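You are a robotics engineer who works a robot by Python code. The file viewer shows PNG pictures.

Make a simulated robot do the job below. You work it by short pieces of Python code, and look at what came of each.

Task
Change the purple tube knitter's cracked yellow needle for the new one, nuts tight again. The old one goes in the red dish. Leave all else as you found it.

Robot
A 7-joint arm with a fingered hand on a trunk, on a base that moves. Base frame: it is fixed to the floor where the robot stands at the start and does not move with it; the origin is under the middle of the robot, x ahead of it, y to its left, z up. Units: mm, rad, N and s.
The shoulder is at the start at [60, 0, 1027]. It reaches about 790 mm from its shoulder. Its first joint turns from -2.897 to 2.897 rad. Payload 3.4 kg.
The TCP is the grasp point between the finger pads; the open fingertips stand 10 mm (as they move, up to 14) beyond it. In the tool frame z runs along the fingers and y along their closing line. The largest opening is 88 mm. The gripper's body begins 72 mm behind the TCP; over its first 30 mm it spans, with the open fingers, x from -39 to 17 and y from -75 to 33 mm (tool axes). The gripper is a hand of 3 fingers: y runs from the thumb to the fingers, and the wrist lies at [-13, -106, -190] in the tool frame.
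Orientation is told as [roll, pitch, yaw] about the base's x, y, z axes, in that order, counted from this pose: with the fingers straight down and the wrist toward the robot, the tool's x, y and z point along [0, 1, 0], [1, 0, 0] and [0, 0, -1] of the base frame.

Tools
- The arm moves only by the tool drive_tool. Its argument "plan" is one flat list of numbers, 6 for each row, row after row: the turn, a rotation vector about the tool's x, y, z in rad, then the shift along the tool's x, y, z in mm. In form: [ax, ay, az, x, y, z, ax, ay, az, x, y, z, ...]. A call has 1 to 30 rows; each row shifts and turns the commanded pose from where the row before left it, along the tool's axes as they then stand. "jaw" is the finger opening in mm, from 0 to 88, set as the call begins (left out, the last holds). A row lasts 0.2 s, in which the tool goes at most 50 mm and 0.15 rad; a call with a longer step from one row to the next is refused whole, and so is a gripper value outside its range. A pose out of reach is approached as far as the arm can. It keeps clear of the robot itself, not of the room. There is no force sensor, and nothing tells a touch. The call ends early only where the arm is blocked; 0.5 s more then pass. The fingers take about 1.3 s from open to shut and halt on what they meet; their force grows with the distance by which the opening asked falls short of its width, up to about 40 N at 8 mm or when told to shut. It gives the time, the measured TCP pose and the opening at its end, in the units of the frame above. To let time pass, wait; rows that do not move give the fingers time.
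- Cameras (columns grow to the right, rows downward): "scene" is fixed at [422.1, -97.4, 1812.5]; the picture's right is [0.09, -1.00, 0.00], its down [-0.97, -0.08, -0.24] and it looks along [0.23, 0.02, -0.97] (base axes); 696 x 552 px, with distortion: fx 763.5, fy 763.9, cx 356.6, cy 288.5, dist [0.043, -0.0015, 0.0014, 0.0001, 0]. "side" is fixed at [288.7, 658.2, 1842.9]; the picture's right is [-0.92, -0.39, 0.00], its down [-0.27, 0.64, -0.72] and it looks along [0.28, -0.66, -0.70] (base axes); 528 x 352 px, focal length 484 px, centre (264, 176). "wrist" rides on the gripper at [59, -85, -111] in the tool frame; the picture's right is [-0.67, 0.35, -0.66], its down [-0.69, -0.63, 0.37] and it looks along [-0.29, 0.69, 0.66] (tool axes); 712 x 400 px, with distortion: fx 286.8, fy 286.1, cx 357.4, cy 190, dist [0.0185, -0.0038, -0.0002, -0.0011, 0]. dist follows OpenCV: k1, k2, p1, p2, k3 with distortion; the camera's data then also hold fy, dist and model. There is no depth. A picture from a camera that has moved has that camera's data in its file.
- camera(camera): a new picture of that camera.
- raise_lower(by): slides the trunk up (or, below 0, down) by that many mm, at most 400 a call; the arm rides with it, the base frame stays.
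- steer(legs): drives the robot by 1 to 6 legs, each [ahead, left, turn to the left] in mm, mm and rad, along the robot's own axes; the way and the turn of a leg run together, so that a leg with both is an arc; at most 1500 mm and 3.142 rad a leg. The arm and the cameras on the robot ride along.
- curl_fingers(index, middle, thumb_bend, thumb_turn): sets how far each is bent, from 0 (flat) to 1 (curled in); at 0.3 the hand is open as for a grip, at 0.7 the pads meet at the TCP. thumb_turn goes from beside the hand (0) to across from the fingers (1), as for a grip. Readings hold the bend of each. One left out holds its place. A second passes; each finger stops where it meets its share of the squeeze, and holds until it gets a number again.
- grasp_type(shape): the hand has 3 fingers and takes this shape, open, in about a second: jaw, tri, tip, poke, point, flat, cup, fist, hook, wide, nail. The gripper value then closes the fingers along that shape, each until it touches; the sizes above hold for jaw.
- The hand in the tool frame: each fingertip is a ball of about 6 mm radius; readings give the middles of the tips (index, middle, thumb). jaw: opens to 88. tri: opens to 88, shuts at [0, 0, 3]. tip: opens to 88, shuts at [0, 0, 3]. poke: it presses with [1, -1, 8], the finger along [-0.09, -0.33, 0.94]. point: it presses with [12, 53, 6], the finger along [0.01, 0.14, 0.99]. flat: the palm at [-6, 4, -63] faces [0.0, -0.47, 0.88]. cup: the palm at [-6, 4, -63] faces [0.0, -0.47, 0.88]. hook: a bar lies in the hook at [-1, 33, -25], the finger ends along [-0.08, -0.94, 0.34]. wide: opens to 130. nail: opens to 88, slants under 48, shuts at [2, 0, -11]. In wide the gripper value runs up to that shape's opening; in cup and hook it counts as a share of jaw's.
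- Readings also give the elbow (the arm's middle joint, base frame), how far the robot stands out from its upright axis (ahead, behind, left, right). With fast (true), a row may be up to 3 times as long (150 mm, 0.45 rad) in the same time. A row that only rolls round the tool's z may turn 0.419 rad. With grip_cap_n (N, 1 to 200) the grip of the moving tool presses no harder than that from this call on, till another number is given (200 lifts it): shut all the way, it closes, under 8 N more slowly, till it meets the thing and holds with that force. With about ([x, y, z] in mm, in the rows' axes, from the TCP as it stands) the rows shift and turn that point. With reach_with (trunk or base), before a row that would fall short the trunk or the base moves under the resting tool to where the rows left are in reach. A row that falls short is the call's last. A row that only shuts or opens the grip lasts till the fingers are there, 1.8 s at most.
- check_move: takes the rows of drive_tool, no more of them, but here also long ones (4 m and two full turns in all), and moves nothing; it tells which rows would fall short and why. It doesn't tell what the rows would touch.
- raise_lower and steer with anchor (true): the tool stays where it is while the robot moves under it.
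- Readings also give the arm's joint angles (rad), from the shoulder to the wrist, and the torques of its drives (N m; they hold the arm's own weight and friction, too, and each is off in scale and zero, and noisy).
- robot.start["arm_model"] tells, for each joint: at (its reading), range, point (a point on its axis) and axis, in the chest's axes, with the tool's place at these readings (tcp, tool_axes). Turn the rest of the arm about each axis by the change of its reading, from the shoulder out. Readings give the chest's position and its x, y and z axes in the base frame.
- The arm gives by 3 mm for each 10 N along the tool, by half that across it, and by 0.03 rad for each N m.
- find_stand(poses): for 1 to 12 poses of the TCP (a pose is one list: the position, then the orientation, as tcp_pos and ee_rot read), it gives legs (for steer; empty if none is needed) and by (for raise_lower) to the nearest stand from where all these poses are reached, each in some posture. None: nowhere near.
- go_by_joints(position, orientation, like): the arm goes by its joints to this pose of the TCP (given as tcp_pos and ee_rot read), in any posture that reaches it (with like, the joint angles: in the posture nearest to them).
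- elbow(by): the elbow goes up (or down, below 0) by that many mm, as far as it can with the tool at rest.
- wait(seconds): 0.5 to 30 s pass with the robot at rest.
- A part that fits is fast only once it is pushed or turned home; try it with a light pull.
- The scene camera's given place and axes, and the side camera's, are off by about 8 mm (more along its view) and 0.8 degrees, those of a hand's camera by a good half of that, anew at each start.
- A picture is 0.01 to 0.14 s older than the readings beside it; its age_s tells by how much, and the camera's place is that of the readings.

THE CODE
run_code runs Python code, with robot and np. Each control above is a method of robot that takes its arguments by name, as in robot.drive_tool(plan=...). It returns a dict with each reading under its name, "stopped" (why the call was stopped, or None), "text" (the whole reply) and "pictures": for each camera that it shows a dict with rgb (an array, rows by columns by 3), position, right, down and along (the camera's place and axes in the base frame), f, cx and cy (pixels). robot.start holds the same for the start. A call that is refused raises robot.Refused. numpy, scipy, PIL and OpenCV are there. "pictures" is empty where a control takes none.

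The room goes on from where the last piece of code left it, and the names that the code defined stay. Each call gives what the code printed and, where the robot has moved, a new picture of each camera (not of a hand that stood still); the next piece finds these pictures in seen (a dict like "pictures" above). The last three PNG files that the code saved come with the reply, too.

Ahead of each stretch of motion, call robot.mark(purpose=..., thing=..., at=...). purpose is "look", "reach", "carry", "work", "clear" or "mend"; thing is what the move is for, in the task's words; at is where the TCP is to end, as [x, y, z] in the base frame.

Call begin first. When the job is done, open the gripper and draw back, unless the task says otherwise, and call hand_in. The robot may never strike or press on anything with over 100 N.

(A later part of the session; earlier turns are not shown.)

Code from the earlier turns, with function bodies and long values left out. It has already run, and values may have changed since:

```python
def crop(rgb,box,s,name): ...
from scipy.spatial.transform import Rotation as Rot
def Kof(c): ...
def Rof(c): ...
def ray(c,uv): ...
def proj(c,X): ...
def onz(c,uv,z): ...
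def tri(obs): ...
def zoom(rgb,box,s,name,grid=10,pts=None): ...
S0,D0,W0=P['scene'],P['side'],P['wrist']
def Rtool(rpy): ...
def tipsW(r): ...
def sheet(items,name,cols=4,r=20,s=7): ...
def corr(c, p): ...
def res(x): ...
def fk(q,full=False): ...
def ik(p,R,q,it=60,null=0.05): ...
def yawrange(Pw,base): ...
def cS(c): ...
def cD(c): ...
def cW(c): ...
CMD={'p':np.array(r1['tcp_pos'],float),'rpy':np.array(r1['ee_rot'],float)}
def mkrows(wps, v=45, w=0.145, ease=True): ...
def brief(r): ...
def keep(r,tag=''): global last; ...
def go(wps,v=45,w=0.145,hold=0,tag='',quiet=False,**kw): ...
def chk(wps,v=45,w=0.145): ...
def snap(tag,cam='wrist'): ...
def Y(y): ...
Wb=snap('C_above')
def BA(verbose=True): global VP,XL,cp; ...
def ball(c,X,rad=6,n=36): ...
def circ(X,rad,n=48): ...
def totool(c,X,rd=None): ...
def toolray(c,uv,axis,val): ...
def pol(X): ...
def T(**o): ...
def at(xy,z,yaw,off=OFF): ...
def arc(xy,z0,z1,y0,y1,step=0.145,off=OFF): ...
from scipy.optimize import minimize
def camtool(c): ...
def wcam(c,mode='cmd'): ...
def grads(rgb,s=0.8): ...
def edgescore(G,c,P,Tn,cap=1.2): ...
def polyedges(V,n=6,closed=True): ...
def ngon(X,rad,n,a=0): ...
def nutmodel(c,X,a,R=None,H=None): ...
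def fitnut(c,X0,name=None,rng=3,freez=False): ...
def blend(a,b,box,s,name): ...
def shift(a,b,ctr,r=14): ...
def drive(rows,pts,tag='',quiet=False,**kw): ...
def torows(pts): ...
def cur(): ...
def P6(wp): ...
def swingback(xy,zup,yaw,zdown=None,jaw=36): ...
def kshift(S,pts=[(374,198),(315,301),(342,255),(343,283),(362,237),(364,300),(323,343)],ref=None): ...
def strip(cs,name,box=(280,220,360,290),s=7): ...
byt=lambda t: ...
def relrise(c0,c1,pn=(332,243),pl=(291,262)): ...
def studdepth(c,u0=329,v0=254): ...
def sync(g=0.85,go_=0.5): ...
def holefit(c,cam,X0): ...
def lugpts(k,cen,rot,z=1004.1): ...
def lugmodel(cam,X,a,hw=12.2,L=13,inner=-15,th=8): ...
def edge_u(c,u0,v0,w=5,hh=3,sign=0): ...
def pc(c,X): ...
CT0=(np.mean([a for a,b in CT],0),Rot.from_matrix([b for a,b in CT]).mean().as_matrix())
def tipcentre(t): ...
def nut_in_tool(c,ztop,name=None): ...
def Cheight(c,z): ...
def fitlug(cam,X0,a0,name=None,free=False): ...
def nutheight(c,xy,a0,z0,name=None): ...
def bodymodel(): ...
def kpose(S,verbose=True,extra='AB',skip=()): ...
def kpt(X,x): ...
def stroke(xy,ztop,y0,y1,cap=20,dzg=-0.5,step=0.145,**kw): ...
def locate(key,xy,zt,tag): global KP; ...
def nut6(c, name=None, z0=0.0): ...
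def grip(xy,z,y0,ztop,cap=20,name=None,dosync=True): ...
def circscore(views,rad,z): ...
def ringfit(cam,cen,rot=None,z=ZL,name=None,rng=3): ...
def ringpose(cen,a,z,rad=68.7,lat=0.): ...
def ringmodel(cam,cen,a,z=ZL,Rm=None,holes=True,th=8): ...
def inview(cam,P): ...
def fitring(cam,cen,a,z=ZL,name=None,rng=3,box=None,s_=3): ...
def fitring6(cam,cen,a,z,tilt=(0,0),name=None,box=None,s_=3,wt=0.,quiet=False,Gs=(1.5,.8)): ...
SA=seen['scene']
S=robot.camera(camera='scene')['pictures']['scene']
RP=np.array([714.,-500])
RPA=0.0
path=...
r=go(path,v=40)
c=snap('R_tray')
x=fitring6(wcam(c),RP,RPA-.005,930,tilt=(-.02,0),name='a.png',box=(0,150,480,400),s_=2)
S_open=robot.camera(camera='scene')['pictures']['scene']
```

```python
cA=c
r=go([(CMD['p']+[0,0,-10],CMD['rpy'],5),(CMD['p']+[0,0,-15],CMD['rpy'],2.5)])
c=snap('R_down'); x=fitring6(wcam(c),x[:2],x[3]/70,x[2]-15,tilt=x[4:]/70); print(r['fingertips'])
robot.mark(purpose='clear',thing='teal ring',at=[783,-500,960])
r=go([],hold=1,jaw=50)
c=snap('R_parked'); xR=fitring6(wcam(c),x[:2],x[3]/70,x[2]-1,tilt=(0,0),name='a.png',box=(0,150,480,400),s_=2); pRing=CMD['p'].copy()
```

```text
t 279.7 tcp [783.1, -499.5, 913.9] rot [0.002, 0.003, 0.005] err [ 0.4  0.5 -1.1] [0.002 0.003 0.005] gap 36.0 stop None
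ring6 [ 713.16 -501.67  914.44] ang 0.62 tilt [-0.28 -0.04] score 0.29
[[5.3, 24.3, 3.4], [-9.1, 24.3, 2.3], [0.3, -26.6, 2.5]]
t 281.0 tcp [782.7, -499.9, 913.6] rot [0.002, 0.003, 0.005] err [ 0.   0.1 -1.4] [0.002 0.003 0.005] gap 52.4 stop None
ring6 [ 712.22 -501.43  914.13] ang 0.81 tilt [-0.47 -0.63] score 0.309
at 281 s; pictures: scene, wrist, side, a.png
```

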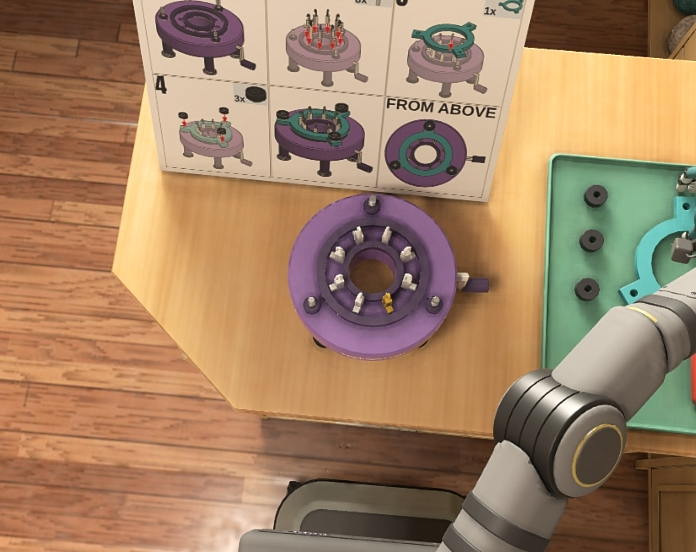

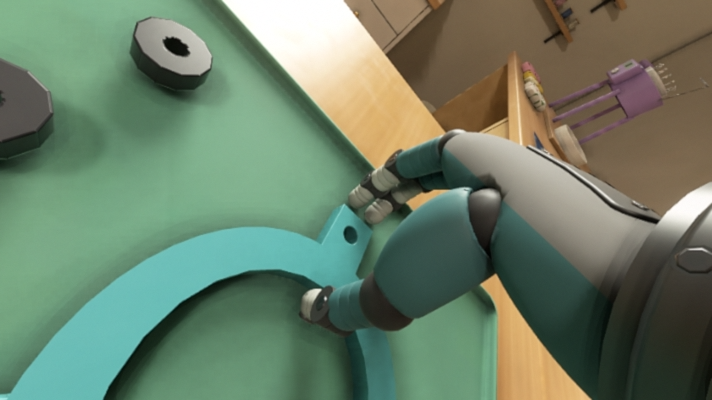

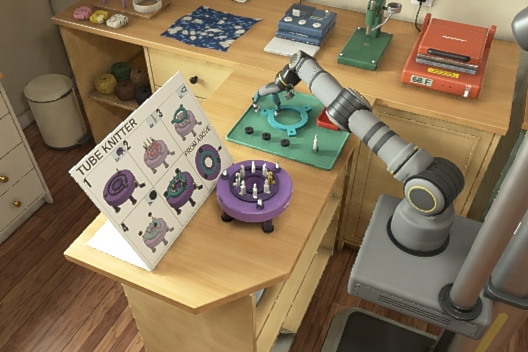

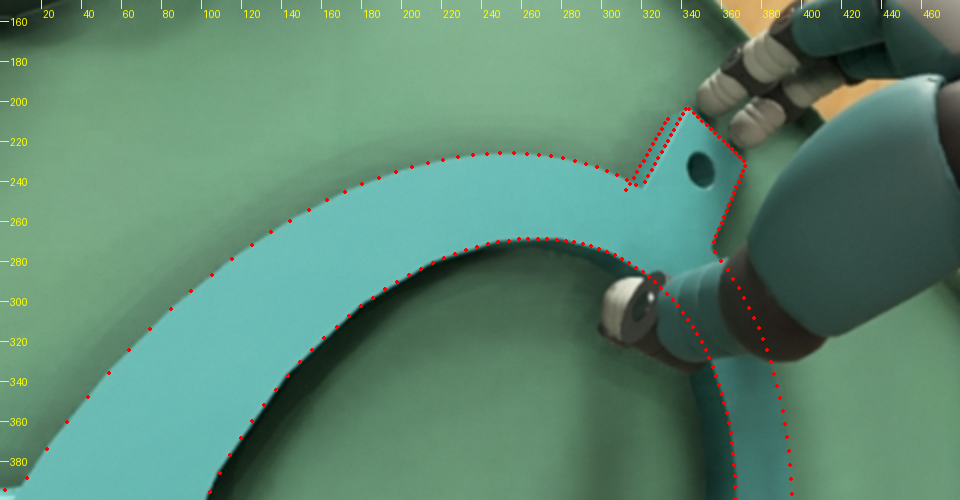

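```python
kc=np.array([653.1,-113.6]); ka=np.radians(4.85)
ya=ka+np.radians(22.5+180); yawN=ya-np.pi
YN=kc+39.5*np.array([np.cos(ya),np.sin(ya)]); print(YN,np.degrees(ya),yawN)
robot.mark(purpose='reach',thing='cracked yellow needle',at=[618,-132,1013])
path=[(CMD['p']+[0,0,25],Y(0),25),([740,-430,1010],Y(0.1)),([660,-250,1075],Y(0.35)),([YN[0],YN[1]-8,1080],Y(yawN))]
r=go(path)
cN0=snap('Y_high')
r=robot.grasp_type(shape='tip'); keep(r); print(r['fingertips'])
r=go([([YN[0],YN[1],1048],Y(yawN))],v=7,jaw=18); print(r['text'])
cN1=snap('Y_above')
zoom(cN1['rgb'],(210,170,420,340),5,'a.png')
```

```text
[ 618.015 -131.747] 207.35 0.4773475504204492
t 284.5 tcp [620.0, -140.0, 1079.0] rot [-0.004, 0.0, 0.48] err [ 2.  -0.3 -1. ] [-0.004  0.     0.003] gap 50.2 stop None
[[0.0, 48.6, 2.2], [-8.0, -2.2, -35.3], [-0.2, -50.5, 0.9]]
t 287.1 tcp [620.4, -132.6, 1048.1] rot [-0.004, 0.0, 0.48] err [ 2.4 -0.9  0.1] [-0.004  0.     0.003] gap 18.5 stop None
t: 287.1
tcp_pos: [620.4, -132.6, 1048.1]
ee_rot: [-0.004, 0.0, 0.48]
finger_gap: 18.5
shape: tip
bend: [0.64, 0.93, 0.62, 1.0]
fingertips: [[1.0, 12.4, 2.5], [-7.7, -2.7, -39.9], [-0.1, -14.0, 2.5]]
joint angles: [-0.883, -0.241, -0.857, 2.201, 0.213, 0.531, -0.651]
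joint torques: [0.32, -1.68, 1.64, -6.71, 0.13, -0.28, 0.01]
elbow: [238.9, -224.5, 1344.8]
joints allow a turn about the tool's z of: [3.665, -2.967]
trunk travel left (down, up): [-560.0, 30.0]
robot x, y, heading: [185.0, -173.2, -0.004]
stands out: [473.0, 270.0, 276.0, 275.0]
chest position: [185.8, -174.9, 1086.4]
chest axes: [[1.0, -0.0037, 0.0005], [0.0037, 1.0, -0.0004], [-0.0005, 0.0005, 1.0]]
at 287 s; pictures: scene, wrist, side, a.png
```

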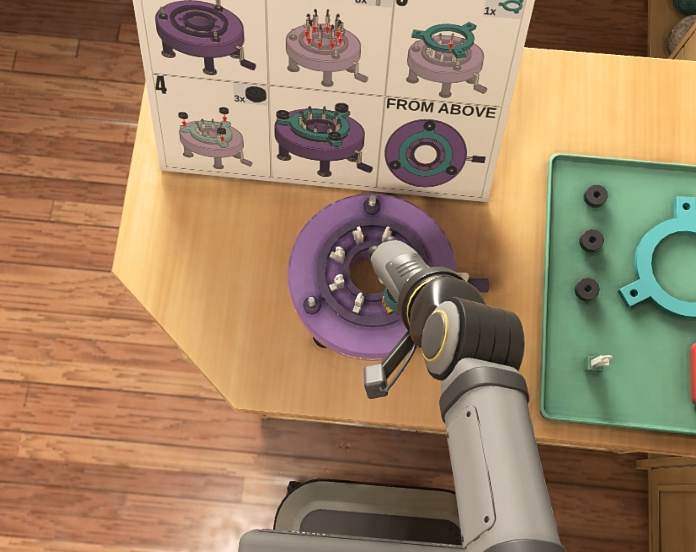

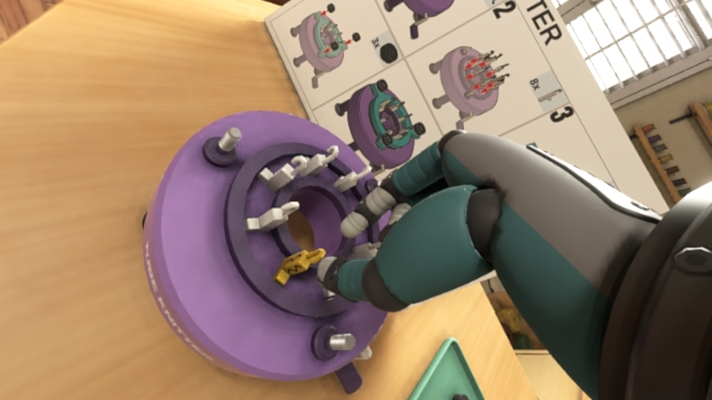

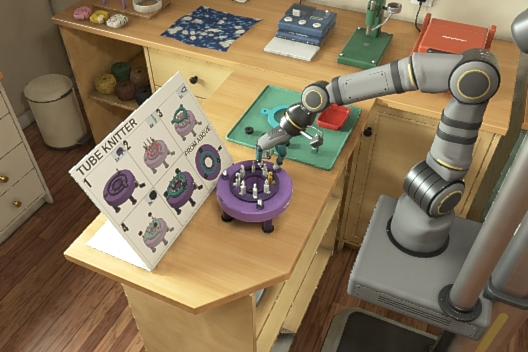

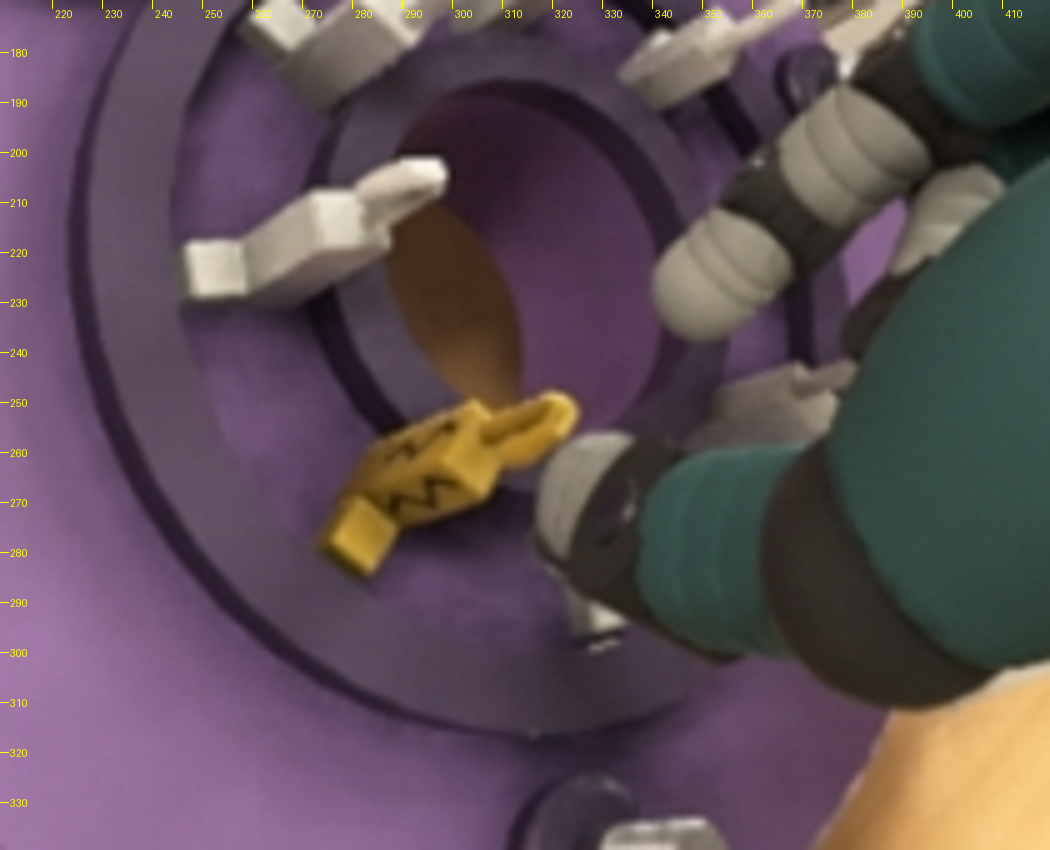

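```python
DIM=dict(ri=26.5,ro=35.0,zi=996.0,r1=54.,r2=62.,zo=997.,rs=3.4,zs=1016.5,rb=9.,zb=997.,rn=39.8,a=4.1,b=4.1,zt=1015.,bl=8.,bw=3.4,zbt=996.8,bh=5.)
def cpts(c,rad,z,n):
    t=np.linspace(0,2*np.pi,n,endpoint=False); return np.c_[c[0]+rad*np.cos(t),c[1]+rad*np.sin(t),z+0*t],np.c_[-np.sin(t),np.cos(t),0*t]
def boxedges(lo,hi,cl,n=5,skip=()):
    # visible edges of an axis-aligned box from local camera position cl
    P=[];T_=[]; f=(np.arange(n)+.5)/n
    for ax in range(3):
        o=[i for i in range(3) if i!=ax]
        for s0 in (0,1):
            for s1 in (0,1):
                if (o[0],s0) in skip or (o[1],s1) in skip: continue
                v0=cl[o[0]]>hi[o[0]] if s0 else cl[o[0]]<lo[o[0]]; v1=cl[o[1]]>hi[o[1]] if s1 else cl[o[1]]<lo[o[1]]
                if v0 or v1:
                    m=n if (hi[ax]-lo[ax])<12 else 2*n; f=(np.arange(m)+.5)/m
                    p=np.zeros((m,3)); p[:,ax]=lo[ax]+f*(hi[ax]-lo[ax]); p[:,o[0]]=(lo,hi)[s0][o[0]]; p[:,o[1]]=(lo,hi)[s1][o[1]]; t=np.zeros((m,3)); t[:,ax]=1; P.append(p);T_.append(t)
    return np.vstack(P),np.vstack(T_)
def needlemodel(cl,D=DIM,L=18,n=5,bottom=False):
    P1,T1=boxedges([-D['a'],-D['b'],-L],[D['a'],D['b'],0],cl,n,skip=[] if bottom else [(2,0)])
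    zb=D['zbt']-D['zt']; P2,T2=boxedges([D['a'],-D['bw'],zb-D['bh']],[D['a']+D['bl'],D['bw'],zb],cl,n,skip=[(0,0)])
    return np.vstack([P1,P2]),np.vstack([T1,T2])
def knitmodel(cl,D=DIM,needles=range(8),parts='cs'):
    L=[]
    if 'c' in parts: L+=[cpts([0,0],D['ri'],D['zi'],60),cpts([0,0],D['ro'],D['zi'],70),cpts([0,0],D['r1'],D['zo'],100),cpts([0,0],D['r2'],D['zo'],110)]
    if 's' in parts:
        for k in range(3):
            c=78*np.array([np.cos(k*2*np.pi/3),np.sin(k*2*np.pi/3)]); L+=[cpts(c,D['rs'],D['zs'],16),cpts(c,D['rb'],D['zb'],24)]
    for k in needles:
        R=Rot.from_rotvec([0,0,np.radians(22.5+45*k)]).as_matrix(); o=R@[D['rn'],0,0]+[0,0,D['zt']]
        P,T_=needlemodel(R.T@(cl-o),D,n=4); L.append((P@R.T+o,T_@R.T))
    return np.vstack([l[0] for l in L]),np.vstack([l[1] for l in L])
def kframe(x):
    # x: cx,cy,dz,ang*70,tiltx*70,tilty*70 ; returns R,o with X=R@(P-[0,0,1000])+o
    return Rot.from_rotvec([x[4]/70,x[5]/70,0]).as_matrix()@Rot.from_rotvec([0,0,x[3]/70]).as_matrix(),np.array([x[0],x[1],1000+x[2]])
Z1=np.array([0,0,1000.])
def kworld(cam,x,D=DIM,**kw):
    R,o=kframe(x); P,T_=knitmodel(R.T@(cam['position']-o)+Z1,D,**kw); return (P-Z1)@R.T+o,T_@R.T
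def nm(f,x,step,rep=2,maxfev=1000):
    for _ in range(rep):
        s=minimize(f,x,method='Nelder-Mead',options=dict(initial_simplex=np.vstack([x,x+np.diag(np.ones(len(x))*step)]),xatol=.02,fatol=1e-5,maxfev=maxfev)); x=s.x
    return x,-s.fun
def fitknit(cam,x,D=DIM,name=None,box=(130,100,430,400),s_=4,wt=.01,Gs=(1.5,.8),quiet=False,**kw):
    x=np.array(x,float)
    for sg in Gs:
        G=grads(cam['rgb'],sg); R,o=kframe(x); P0,T0=knitmodel(R.T@(cam['position']-o)+Z1,D,**kw); P0=P0-Z1
        def f(x):
            R,o=kframe(x); return -edgescore(G,cam,P0@R.T+o,T0@R.T,cap=.6*.8/sg)+wt*(x[4]**2+x[5]**2)
        x,sc=nm(f,x,sg)
    if name: zoom(cam['rgb'],box,s_,name,grid=20,pts=proj(cam,kworld(cam,x,D,**kw)[0]))
    if not quiet: print('knit',x[:3].round(2),'ang',round(np.degrees(x[3]/70),2),'tilt',np.degrees(x[4:]/70).round(2),'score',round(sc,3))
    return x
xk0=np.r_[kc,0,ka*70,0,0]
VS=[wcam(cN0),wcam(cN1),cS(S_open)]
XS=[fitknit(c,xk0,wt=.05) for c in VS]
GS=[grads(c['rgb']) for c in VS]
for it in range(2):
    for grp in (('ri','ro','zi'),('r1','r2','zo'),('rs','zs'),('rb','zb'),('rn','a','b','zt'),('bl','bw','zbt','bh')):
        f=lambda v:-sum(edgescore(G,c,*kworld(c,x,{**DIM,**dict(zip(grp,v))}),cap=.6) for G,c,x in zip(GS,VS,XS))
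        v,_=nm(f,np.array([DIM[k] for k in grp]),.7,rep=1,maxfev=120); DIM.update(dict(zip(grp,v)))
    XS=[fitknit(c,x,wt=.05,Gs=(.8,),name=n) for c,x,n in zip(VS,XS,('a.png','b.png',None))]
print({k:round(float(v),2) for k,v in DIM.items()})
```

```text
knit [ 651.17 -113.03    1.09] ang 4.44 tilt [-0.01 -0.01] score 0.806
knit [ 651.04 -113.03    1.07] ang 5.12 tilt [0.01 0.  ] score 0.698
knit [ 651.9  -113.24    2.97] ang 5.4 tilt [-0.01  0.  ] score 0.853
knit [ 651.11 -113.01    1.24] ang 4.48 tilt [-0.01  0.03] score 0.849
knit [ 651.15 -113.07    0.89] ang 4.94 tilt [0.01 0.04] score 0.756
knit [ 651.21 -113.2     5.07] ang 5.24 tilt [-0.01  0.01] score 0.874
knit [ 651.1  -113.02    1.32] ang 4.5 tilt [-0.    0.01] score 0.853
knit [ 651.11 -113.06    0.91] ang 4.95 tilt [0.01 0.05] score 0.76
knit [ 651.39 -113.21    4.37] ang 5.26 tilt [-0.01  0.  ] score 0.876
{'ri': 26.72, 'ro': 34.46, 'zi': 997.45, 'r1': 53.51, 'r2': 62.47, 'zo': 997.03, 'rs': 3.55, 'zs': 1016.9, 'rb': 9.65, 'zb': 995.13, 'rn': 39.76, 'a': 4.41, 'b': 3.74, 'zt': 1014.47, 'bl': 6.84, 'bw': 3.52, 'zbt': 995.13, 'bh': 0.27}
at 287 s; pictures: a.png, b.png
```

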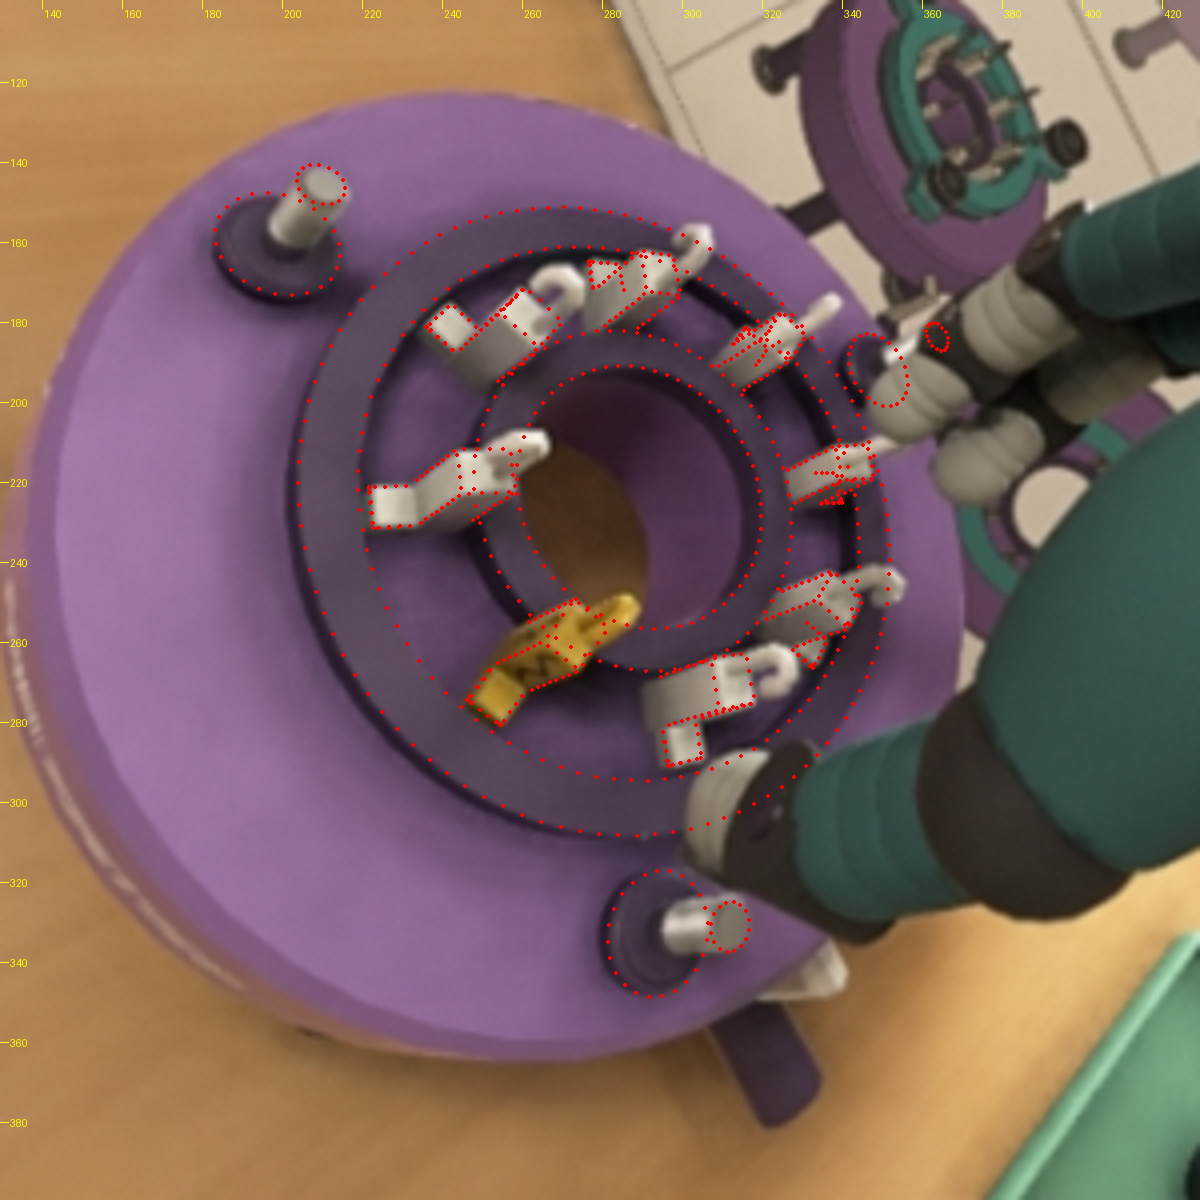

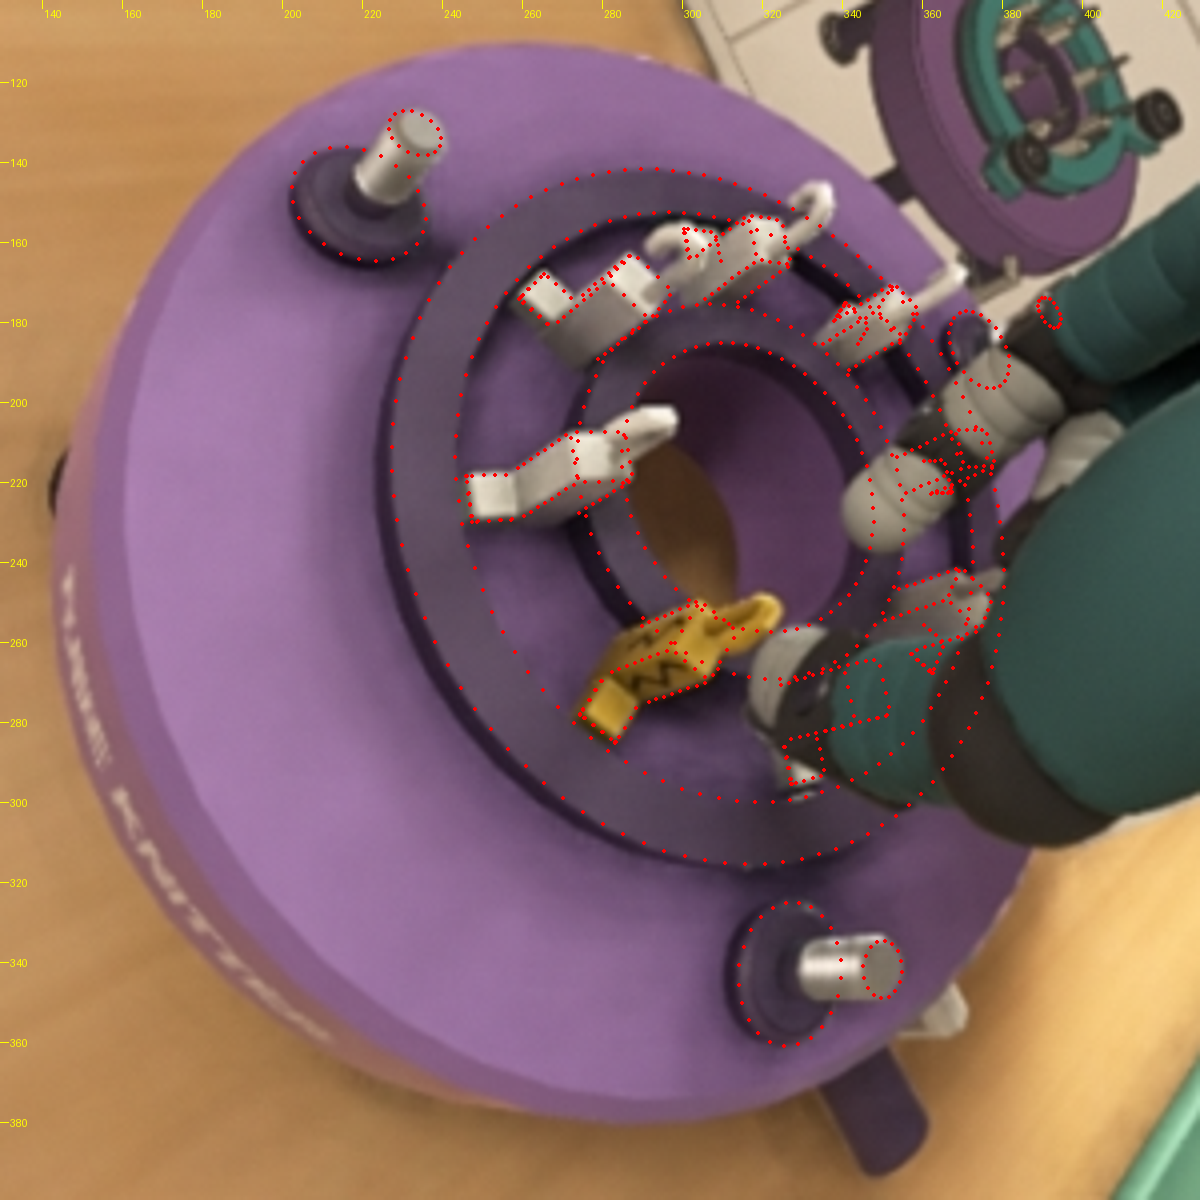

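```python
DIM['bh']=4.0
XK=(XS[0]+XS[1])/2; XK[3]=np.radians(4.9)*70; XK[4:]=0
def slotpose(xk,k=4):
    R,o=kframe(xk); Rn=R@Rot.from_rotvec([0,0,np.radians(22.5+45*k)]).as_matrix(); return Rn, Rn@[DIM['rn'],0,0]+R@[0,0,DIM['zt']-1000]+o
def nframe(x): return Rot.from_rotvec([x[4]/25,x[5]/25,0]).as_matrix()@Rot.from_rotvec([0,0,x[3]/8]).as_matrix(),np.array(x[:3])
def fitneedle(cams,x,L=20,name=None,wt=.003,wz=0.02,Gs=(1.2,.7),bottom=False,r_=60,s_=7):
    x=np.array(x,float); z0=x[2]
    for sg in Gs:
        GG=[grads(c['rgb'],sg) for c in cams]; R,o=nframe(x); M=[needlemodel(R.T@(c['position']-o),L=L,n=7,bottom=bottom) for c in cams]
        def f(x):
            R,o=nframe(x); return -np.mean([edgescore(G,c,P@R.T+o,T_@R.T,cap=1.2*.8/sg) for G,c,(P,T_) in zip(GG,cams,M)])+wt*(x[4]**2+x[5]**2)+wz*(x[2]-z0)**2
        x,sc=nm(f,x,sg*.7)
    if name:
        R,o=nframe(x); u,v=proj(cams[0],o+R@[0,0,-L/2])[0].astype(int); zoom(cams[0]['rgb'],(u-r_,v-r_,u+r_,v+r_),s_,name,pts=proj(cams[0],M[0][0]@R.T+o))
    print('needle',x[:3].round(2),'az',round(np.degrees(x[3]/8),1),'tilt',np.degrees(x[4:]/25).round(1),'score',round(sc,3)); return x
Rn,on=slotpose(XK); az=np.arctan2(Rn[1,0],Rn[0,0]); print(on,np.degrees(az))
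xy=fitneedle([wcam(cN1),wcam(cN0)],np.r_[on,az*8,0,0],name='a.png')
yawN=az+np.pi; OFFN=np.array([0.3,-0.8,0])
tgt=(xy[:2]+on[:2])/2
r=go([at(tgt,1036,yawN,OFFN),at(tgt,1012.6,yawN,OFFN)],v=7)
c=snap('Y_low'); print(r['fingertips'])
xk=fitknit(wcam(c),XK,wt=.05,needles=[0,1,2,3,4]); Rn,on2=slotpose(xk); print('needle in tool',Rtool(CMD['rpy']).T@(on2-CMD['p']))
zoom(c['rgb'],(270,190,400,320),8,'b.png')
```

```text
[ 615.803 -131.339 1015.589] -152.60000000000002
needle [ 615.81 -131.37 1015.51] az -147.1 tilt [ 1.7 -1.3] score 0.756
t 288.8 tcp [618.0, -132.6, 1011.3] rot [-0.004, 0.0, 0.48] err [ 1.3 -1.3 -1.3] [-0.004  0.     0.002] gap 18.9 stop None
[[-0.2, 14.8, 3.9], [-7.7, -2.7, -39.9], [-0.3, -16.1, 2.2]]
knit [ 652.63 -112.08    0.1 ] ang 5.01 tilt [0.07 0.03] score 0.718
needle in tool [ 0.365  0.998 -1.965]
at 289 s; pictures: scene, wrist, side, a.png, b.png
```

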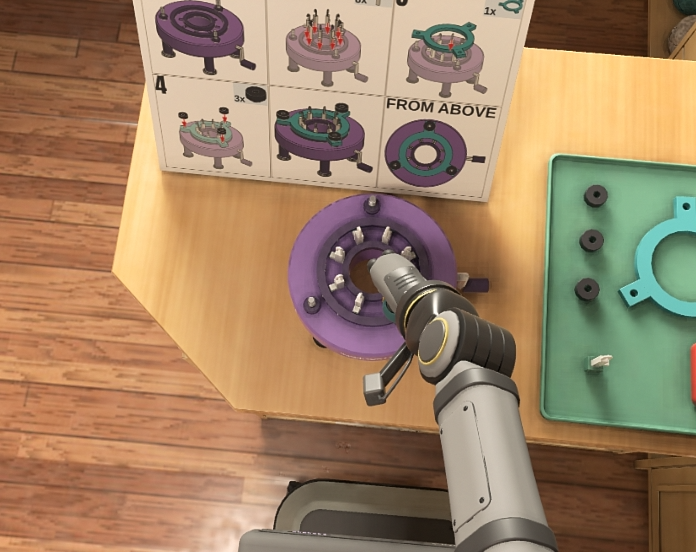

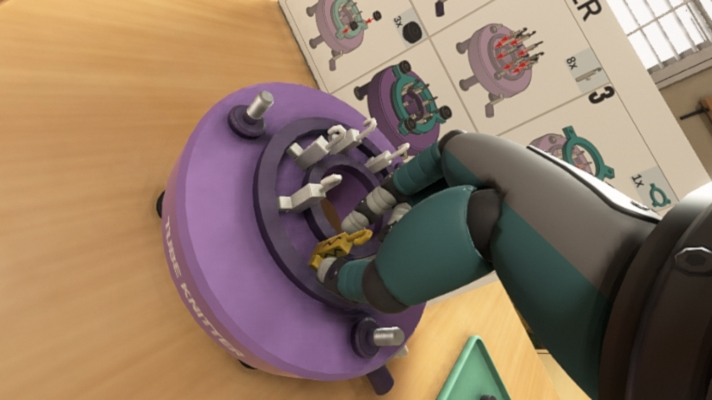

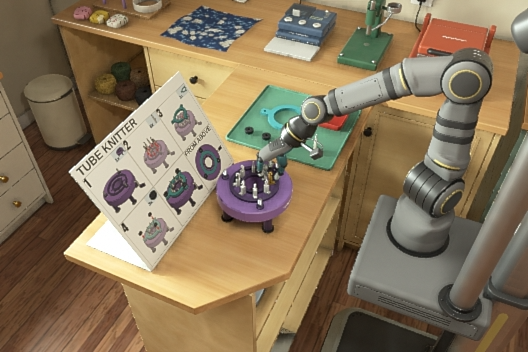

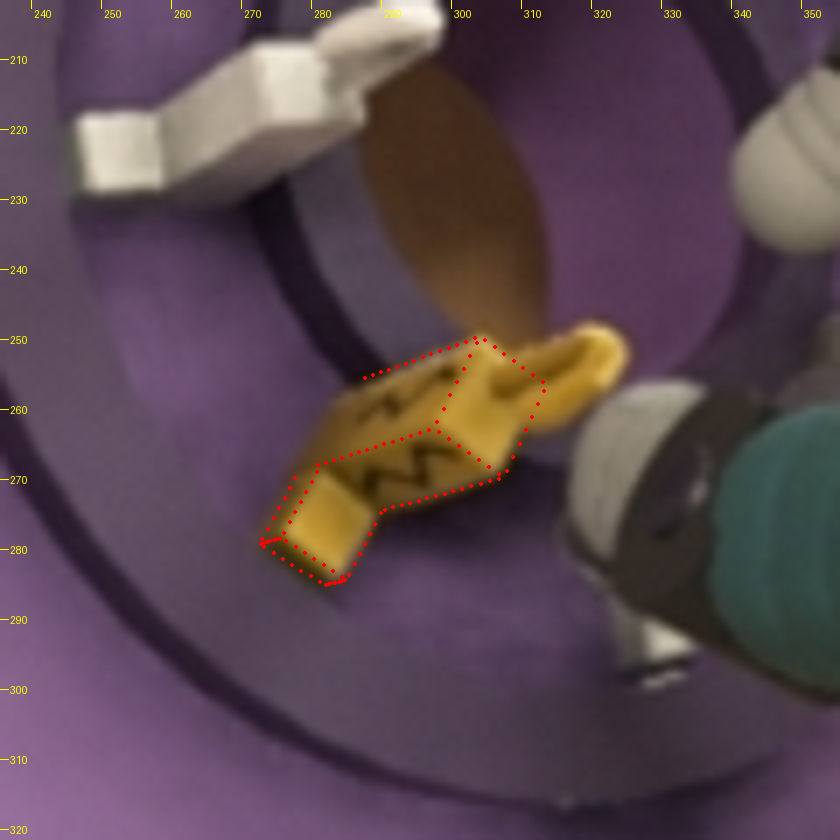

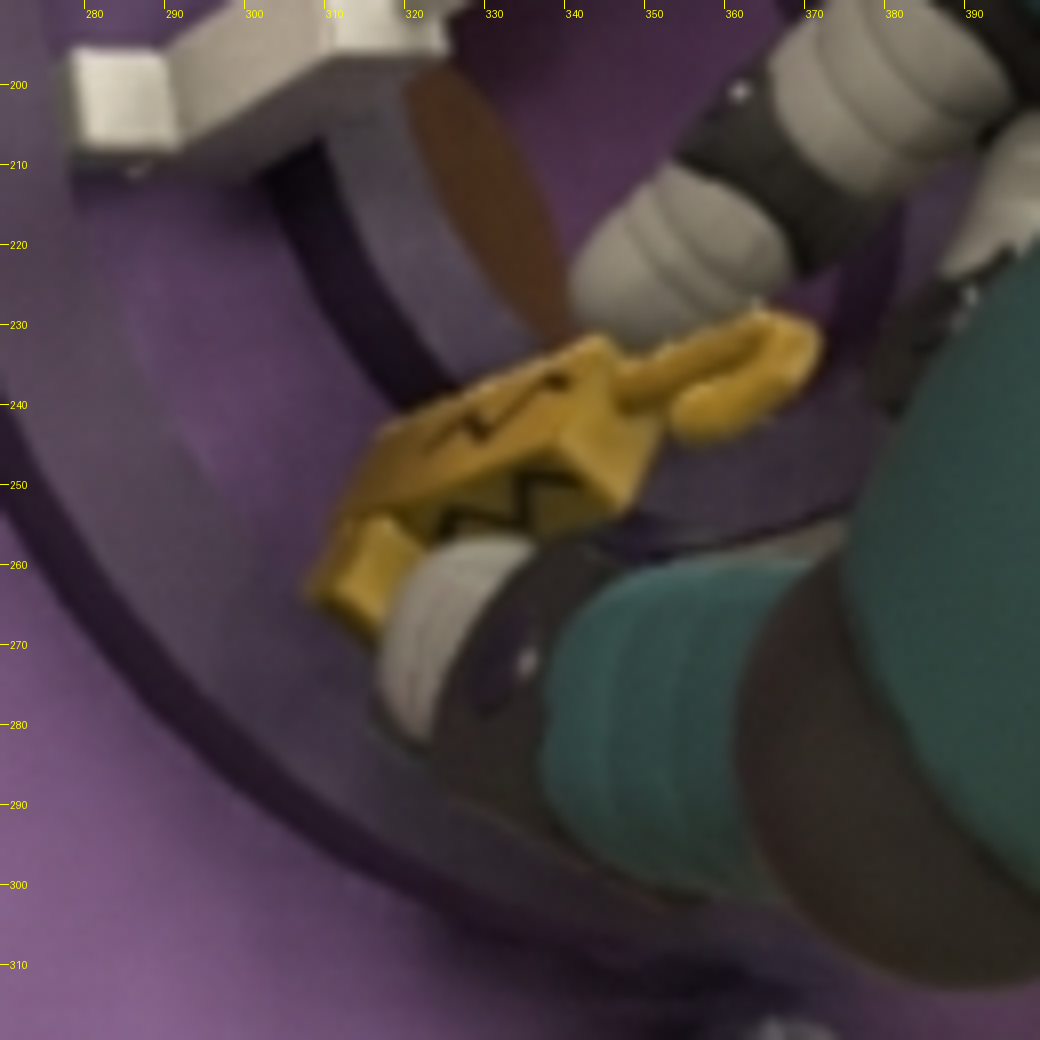

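```python
def toolcam(c):
    cam=dict(c); cam['position']=CT0[0]*[1,-1,-1]; Rr=CT0[1]*[1,-1,-1]; cam['right'],cam['down'],cam['along']=Rr; return cam
r=go([],hold=1,jaw=0,grip_cap_n=8); print(r['fingertips'])
cYg=snap('Y_grip'); SA=robot.camera(camera='scene')['pictures']['scene']; pYg=cur()
robot.mark(purpose='carry',thing='cracked yellow needle',at=[578,-557,935])
r=go([(CMD['p']+[0,0,9],CMD['rpy'])],v=3); print(r['fingertips'])
c=snap('Y_up1')
kshift(robot.camera(camera='scene')['pictures']['scene'],[(311,300),(372,200),(338,255),(323,343)],ref=SA)
strip([cYg,c],'a.png',box=(270,190,400,320),s=4)
```

```text
t 290.3 tcp [618.0, -131.8, 1011.8] rot [-0.004, -0.001, 0.48] err [ 1.3 -0.5 -0.8] [-0.004 -0.001  0.002] gap 5.2 stop None
[[1.4, 7.4, 3.8], [-8.1, -3.5, -44.6], [0.3, -9.4, 2.7]]
t 291.3 tcp [618.0, -132.5, 1021.2] rot [-0.004, -0.001, 0.48] err [ 1.3 -1.2 -0.4] [-0.004 -0.001  0.002] gap 5.3 stop None
[[1.1, 5.6, 4.5], [-6.9, -3.7, -49.4], [0.3, -9.4, 2.7]]
(311, 300) (array([-0.05, -0.04], dtype=float32), 0.997); (372, 200) (array([-0.05,  0.13], dtype=float32), 0.99); (338, 255) (array([0.04, 0.  ], dtype=float32), 0.996); (323, 343) (array([0.04, 0.04], dtype=float32), 0.994);
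at 291 s; pictures: scene, wrist, side, a.png
```

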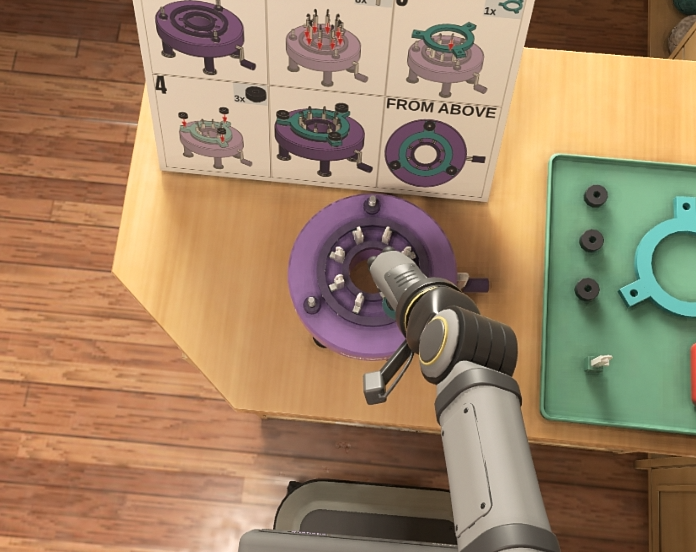

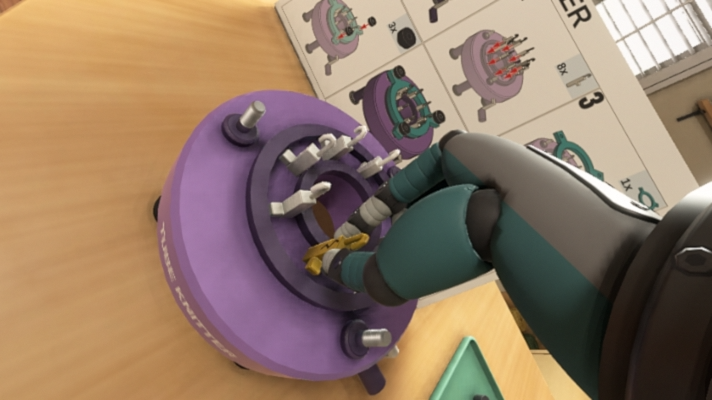

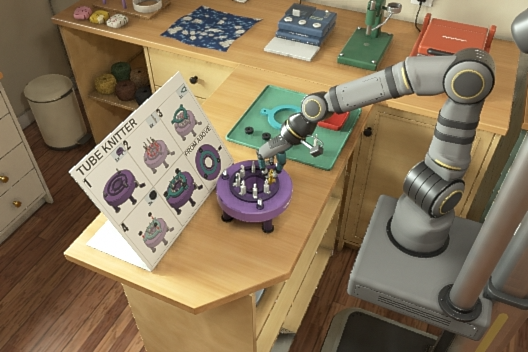

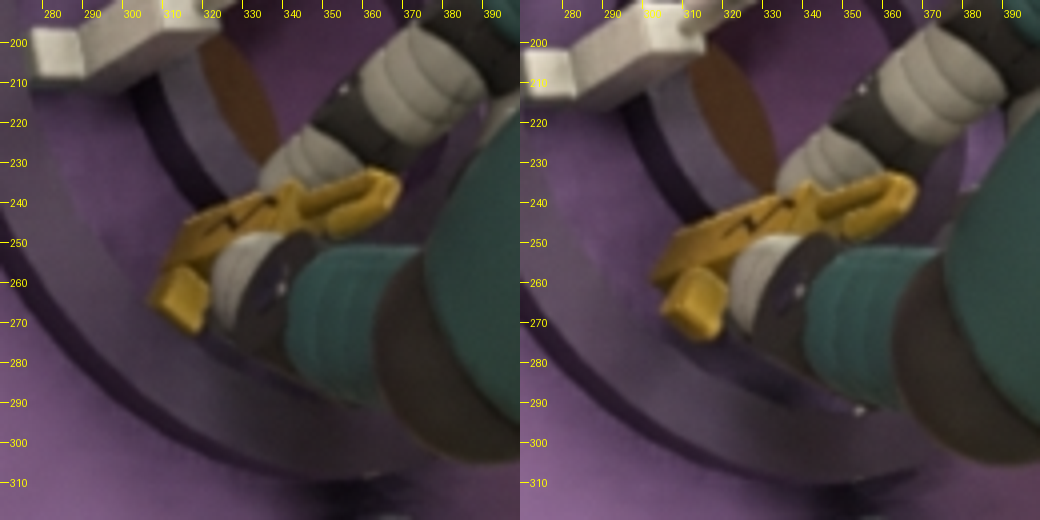

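```python
r=go([(CMD['p']+[0,0,16],CMD['rpy'],5),(CMD['p']+[0,0,32],CMD['rpy'],8)]); print(r['fingertips'])
cYo=snap('Y_out'); D_=robot.camera(camera='side')['pictures']['side']
zoom(cYo['rgb'],(250,200,390,320),8,'a.png')
zoom(D_['rgb'],(235,135,305,205),14,'b.png')
```

```text
t 292.9 tcp [617.4, -131.5, 1052.5] rot [-0.004, 0.0, 0.48] err [ 0.7 -0.2 -1.1] [-0.004  0.     0.002] gap 5.6 stop None
[[1.1, 5.6, 4.5], [-6.9, -3.7, -49.4], [-0.1, -10.6, 2.0]]
at 293 s; pictures: scene, wrist, side, a.png, b.png
```

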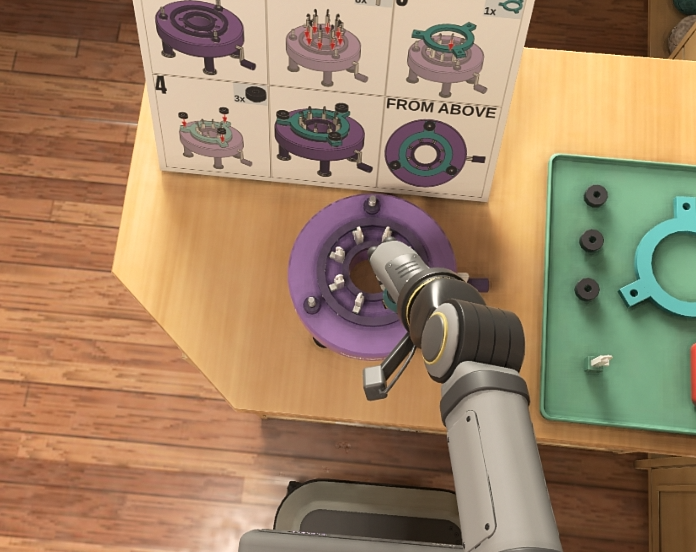

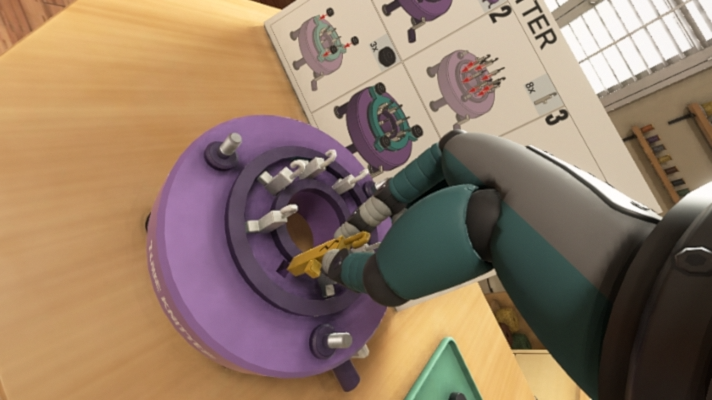

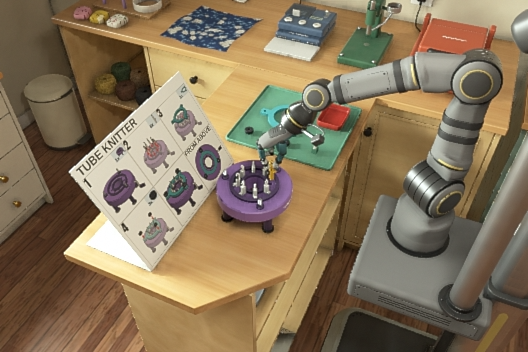

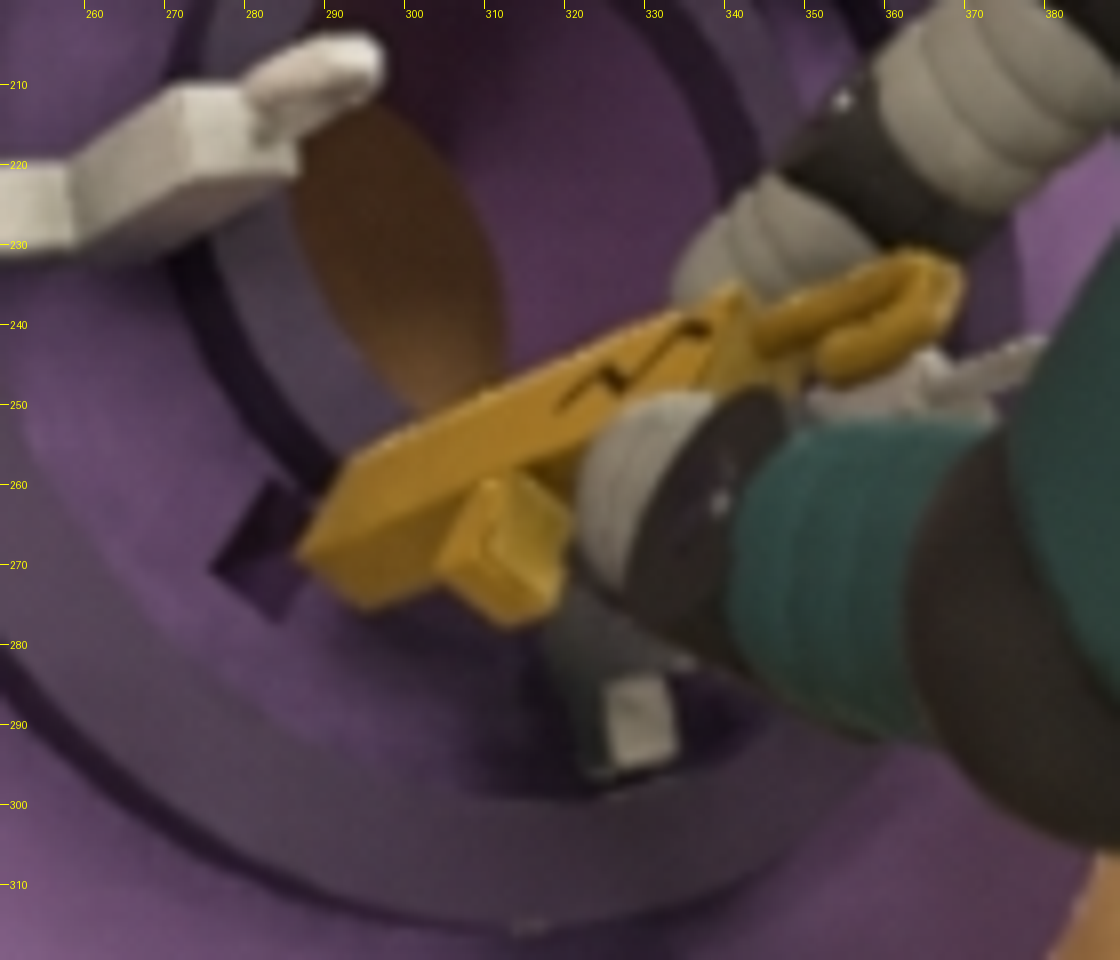

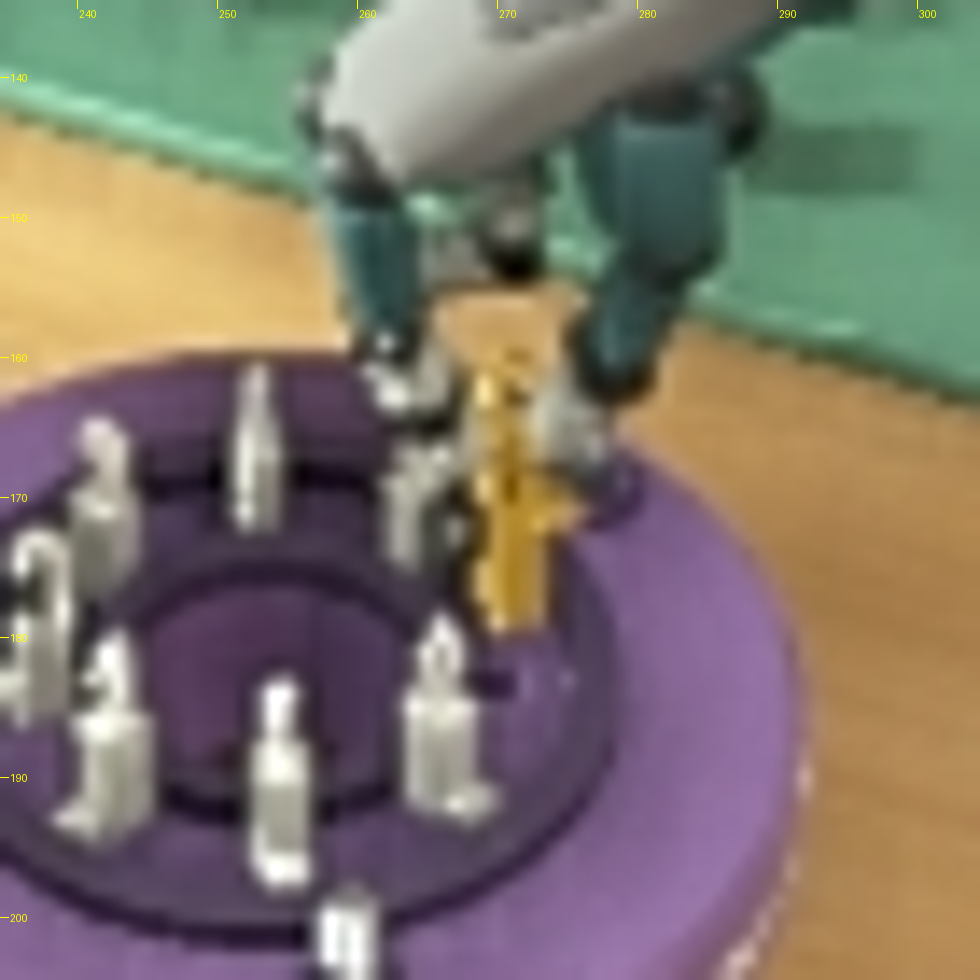

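```python
cam=wcam(cYo); xkO=fitknit(cam,XK,wt=.05,needles=[0,1,2,3]); Rn,on=slotpose(xkO)
for zf in (989,990,991,992):
    print(zf,[ (Rn.T@(onz(cam,uv,zf+xkO[2])-on))[:2].round(2) for uv in [(283.5,259.3),(275.6,270.3),(284,277.4)]])
DIM['bh']=5.5
for L in (44,46,48,50):
    x=fitneedle([cam],np.r_[CMD['p'][:2]+[-.8,-.3],CMD['p'][2]+2,np.radians(-160)*8,0,0],L=L,bottom=True,wt=.0005,name='a.png' if L==48 else None)
sheet([(Wb,(328,33)),(Wb,(360,63)),(Wb,(345,98)),(Wb,(311,68)),(D0,(328,103)),(D0,(349,108)),(D0,(339,126)),(D0,(317,120))],'b.png')
```

```text
knit [ 652.01 -112.94    1.43] ang 4.87 tilt [-0.01  0.04] score 0.792
989 [array([-4.97, -3.11]), array([ 4.08, -3.46]), array([4.27, 3.89])]
990 [array([-4.47, -3.42]), array([ 4.52, -3.77]), array([4.71, 3.54])]
991 [array([-3.98, -3.73]), array([ 4.97, -4.07]), array([5.16, 3.19])]
992 [array([-3.48, -4.03]), array([ 5.42, -4.38]), array([5.6 , 2.84])]
needle [ 614.51 -131.17 1055.4 ] az -145.5 tilt [-0.6  2.1] score 0.565
needle [ 615.26 -130.74 1055.51] az -146.4 tilt [-1.8  2.7] score 0.603
needle [ 615.09 -130.77 1055.56] az -147.0 tilt [-1.9  1. ] score 0.609
needle [ 615.02 -130.83 1055.59] az -147.3 tilt [-1.9 -0.3] score 0.601
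at 293 s; pictures: a.png, b.png
```

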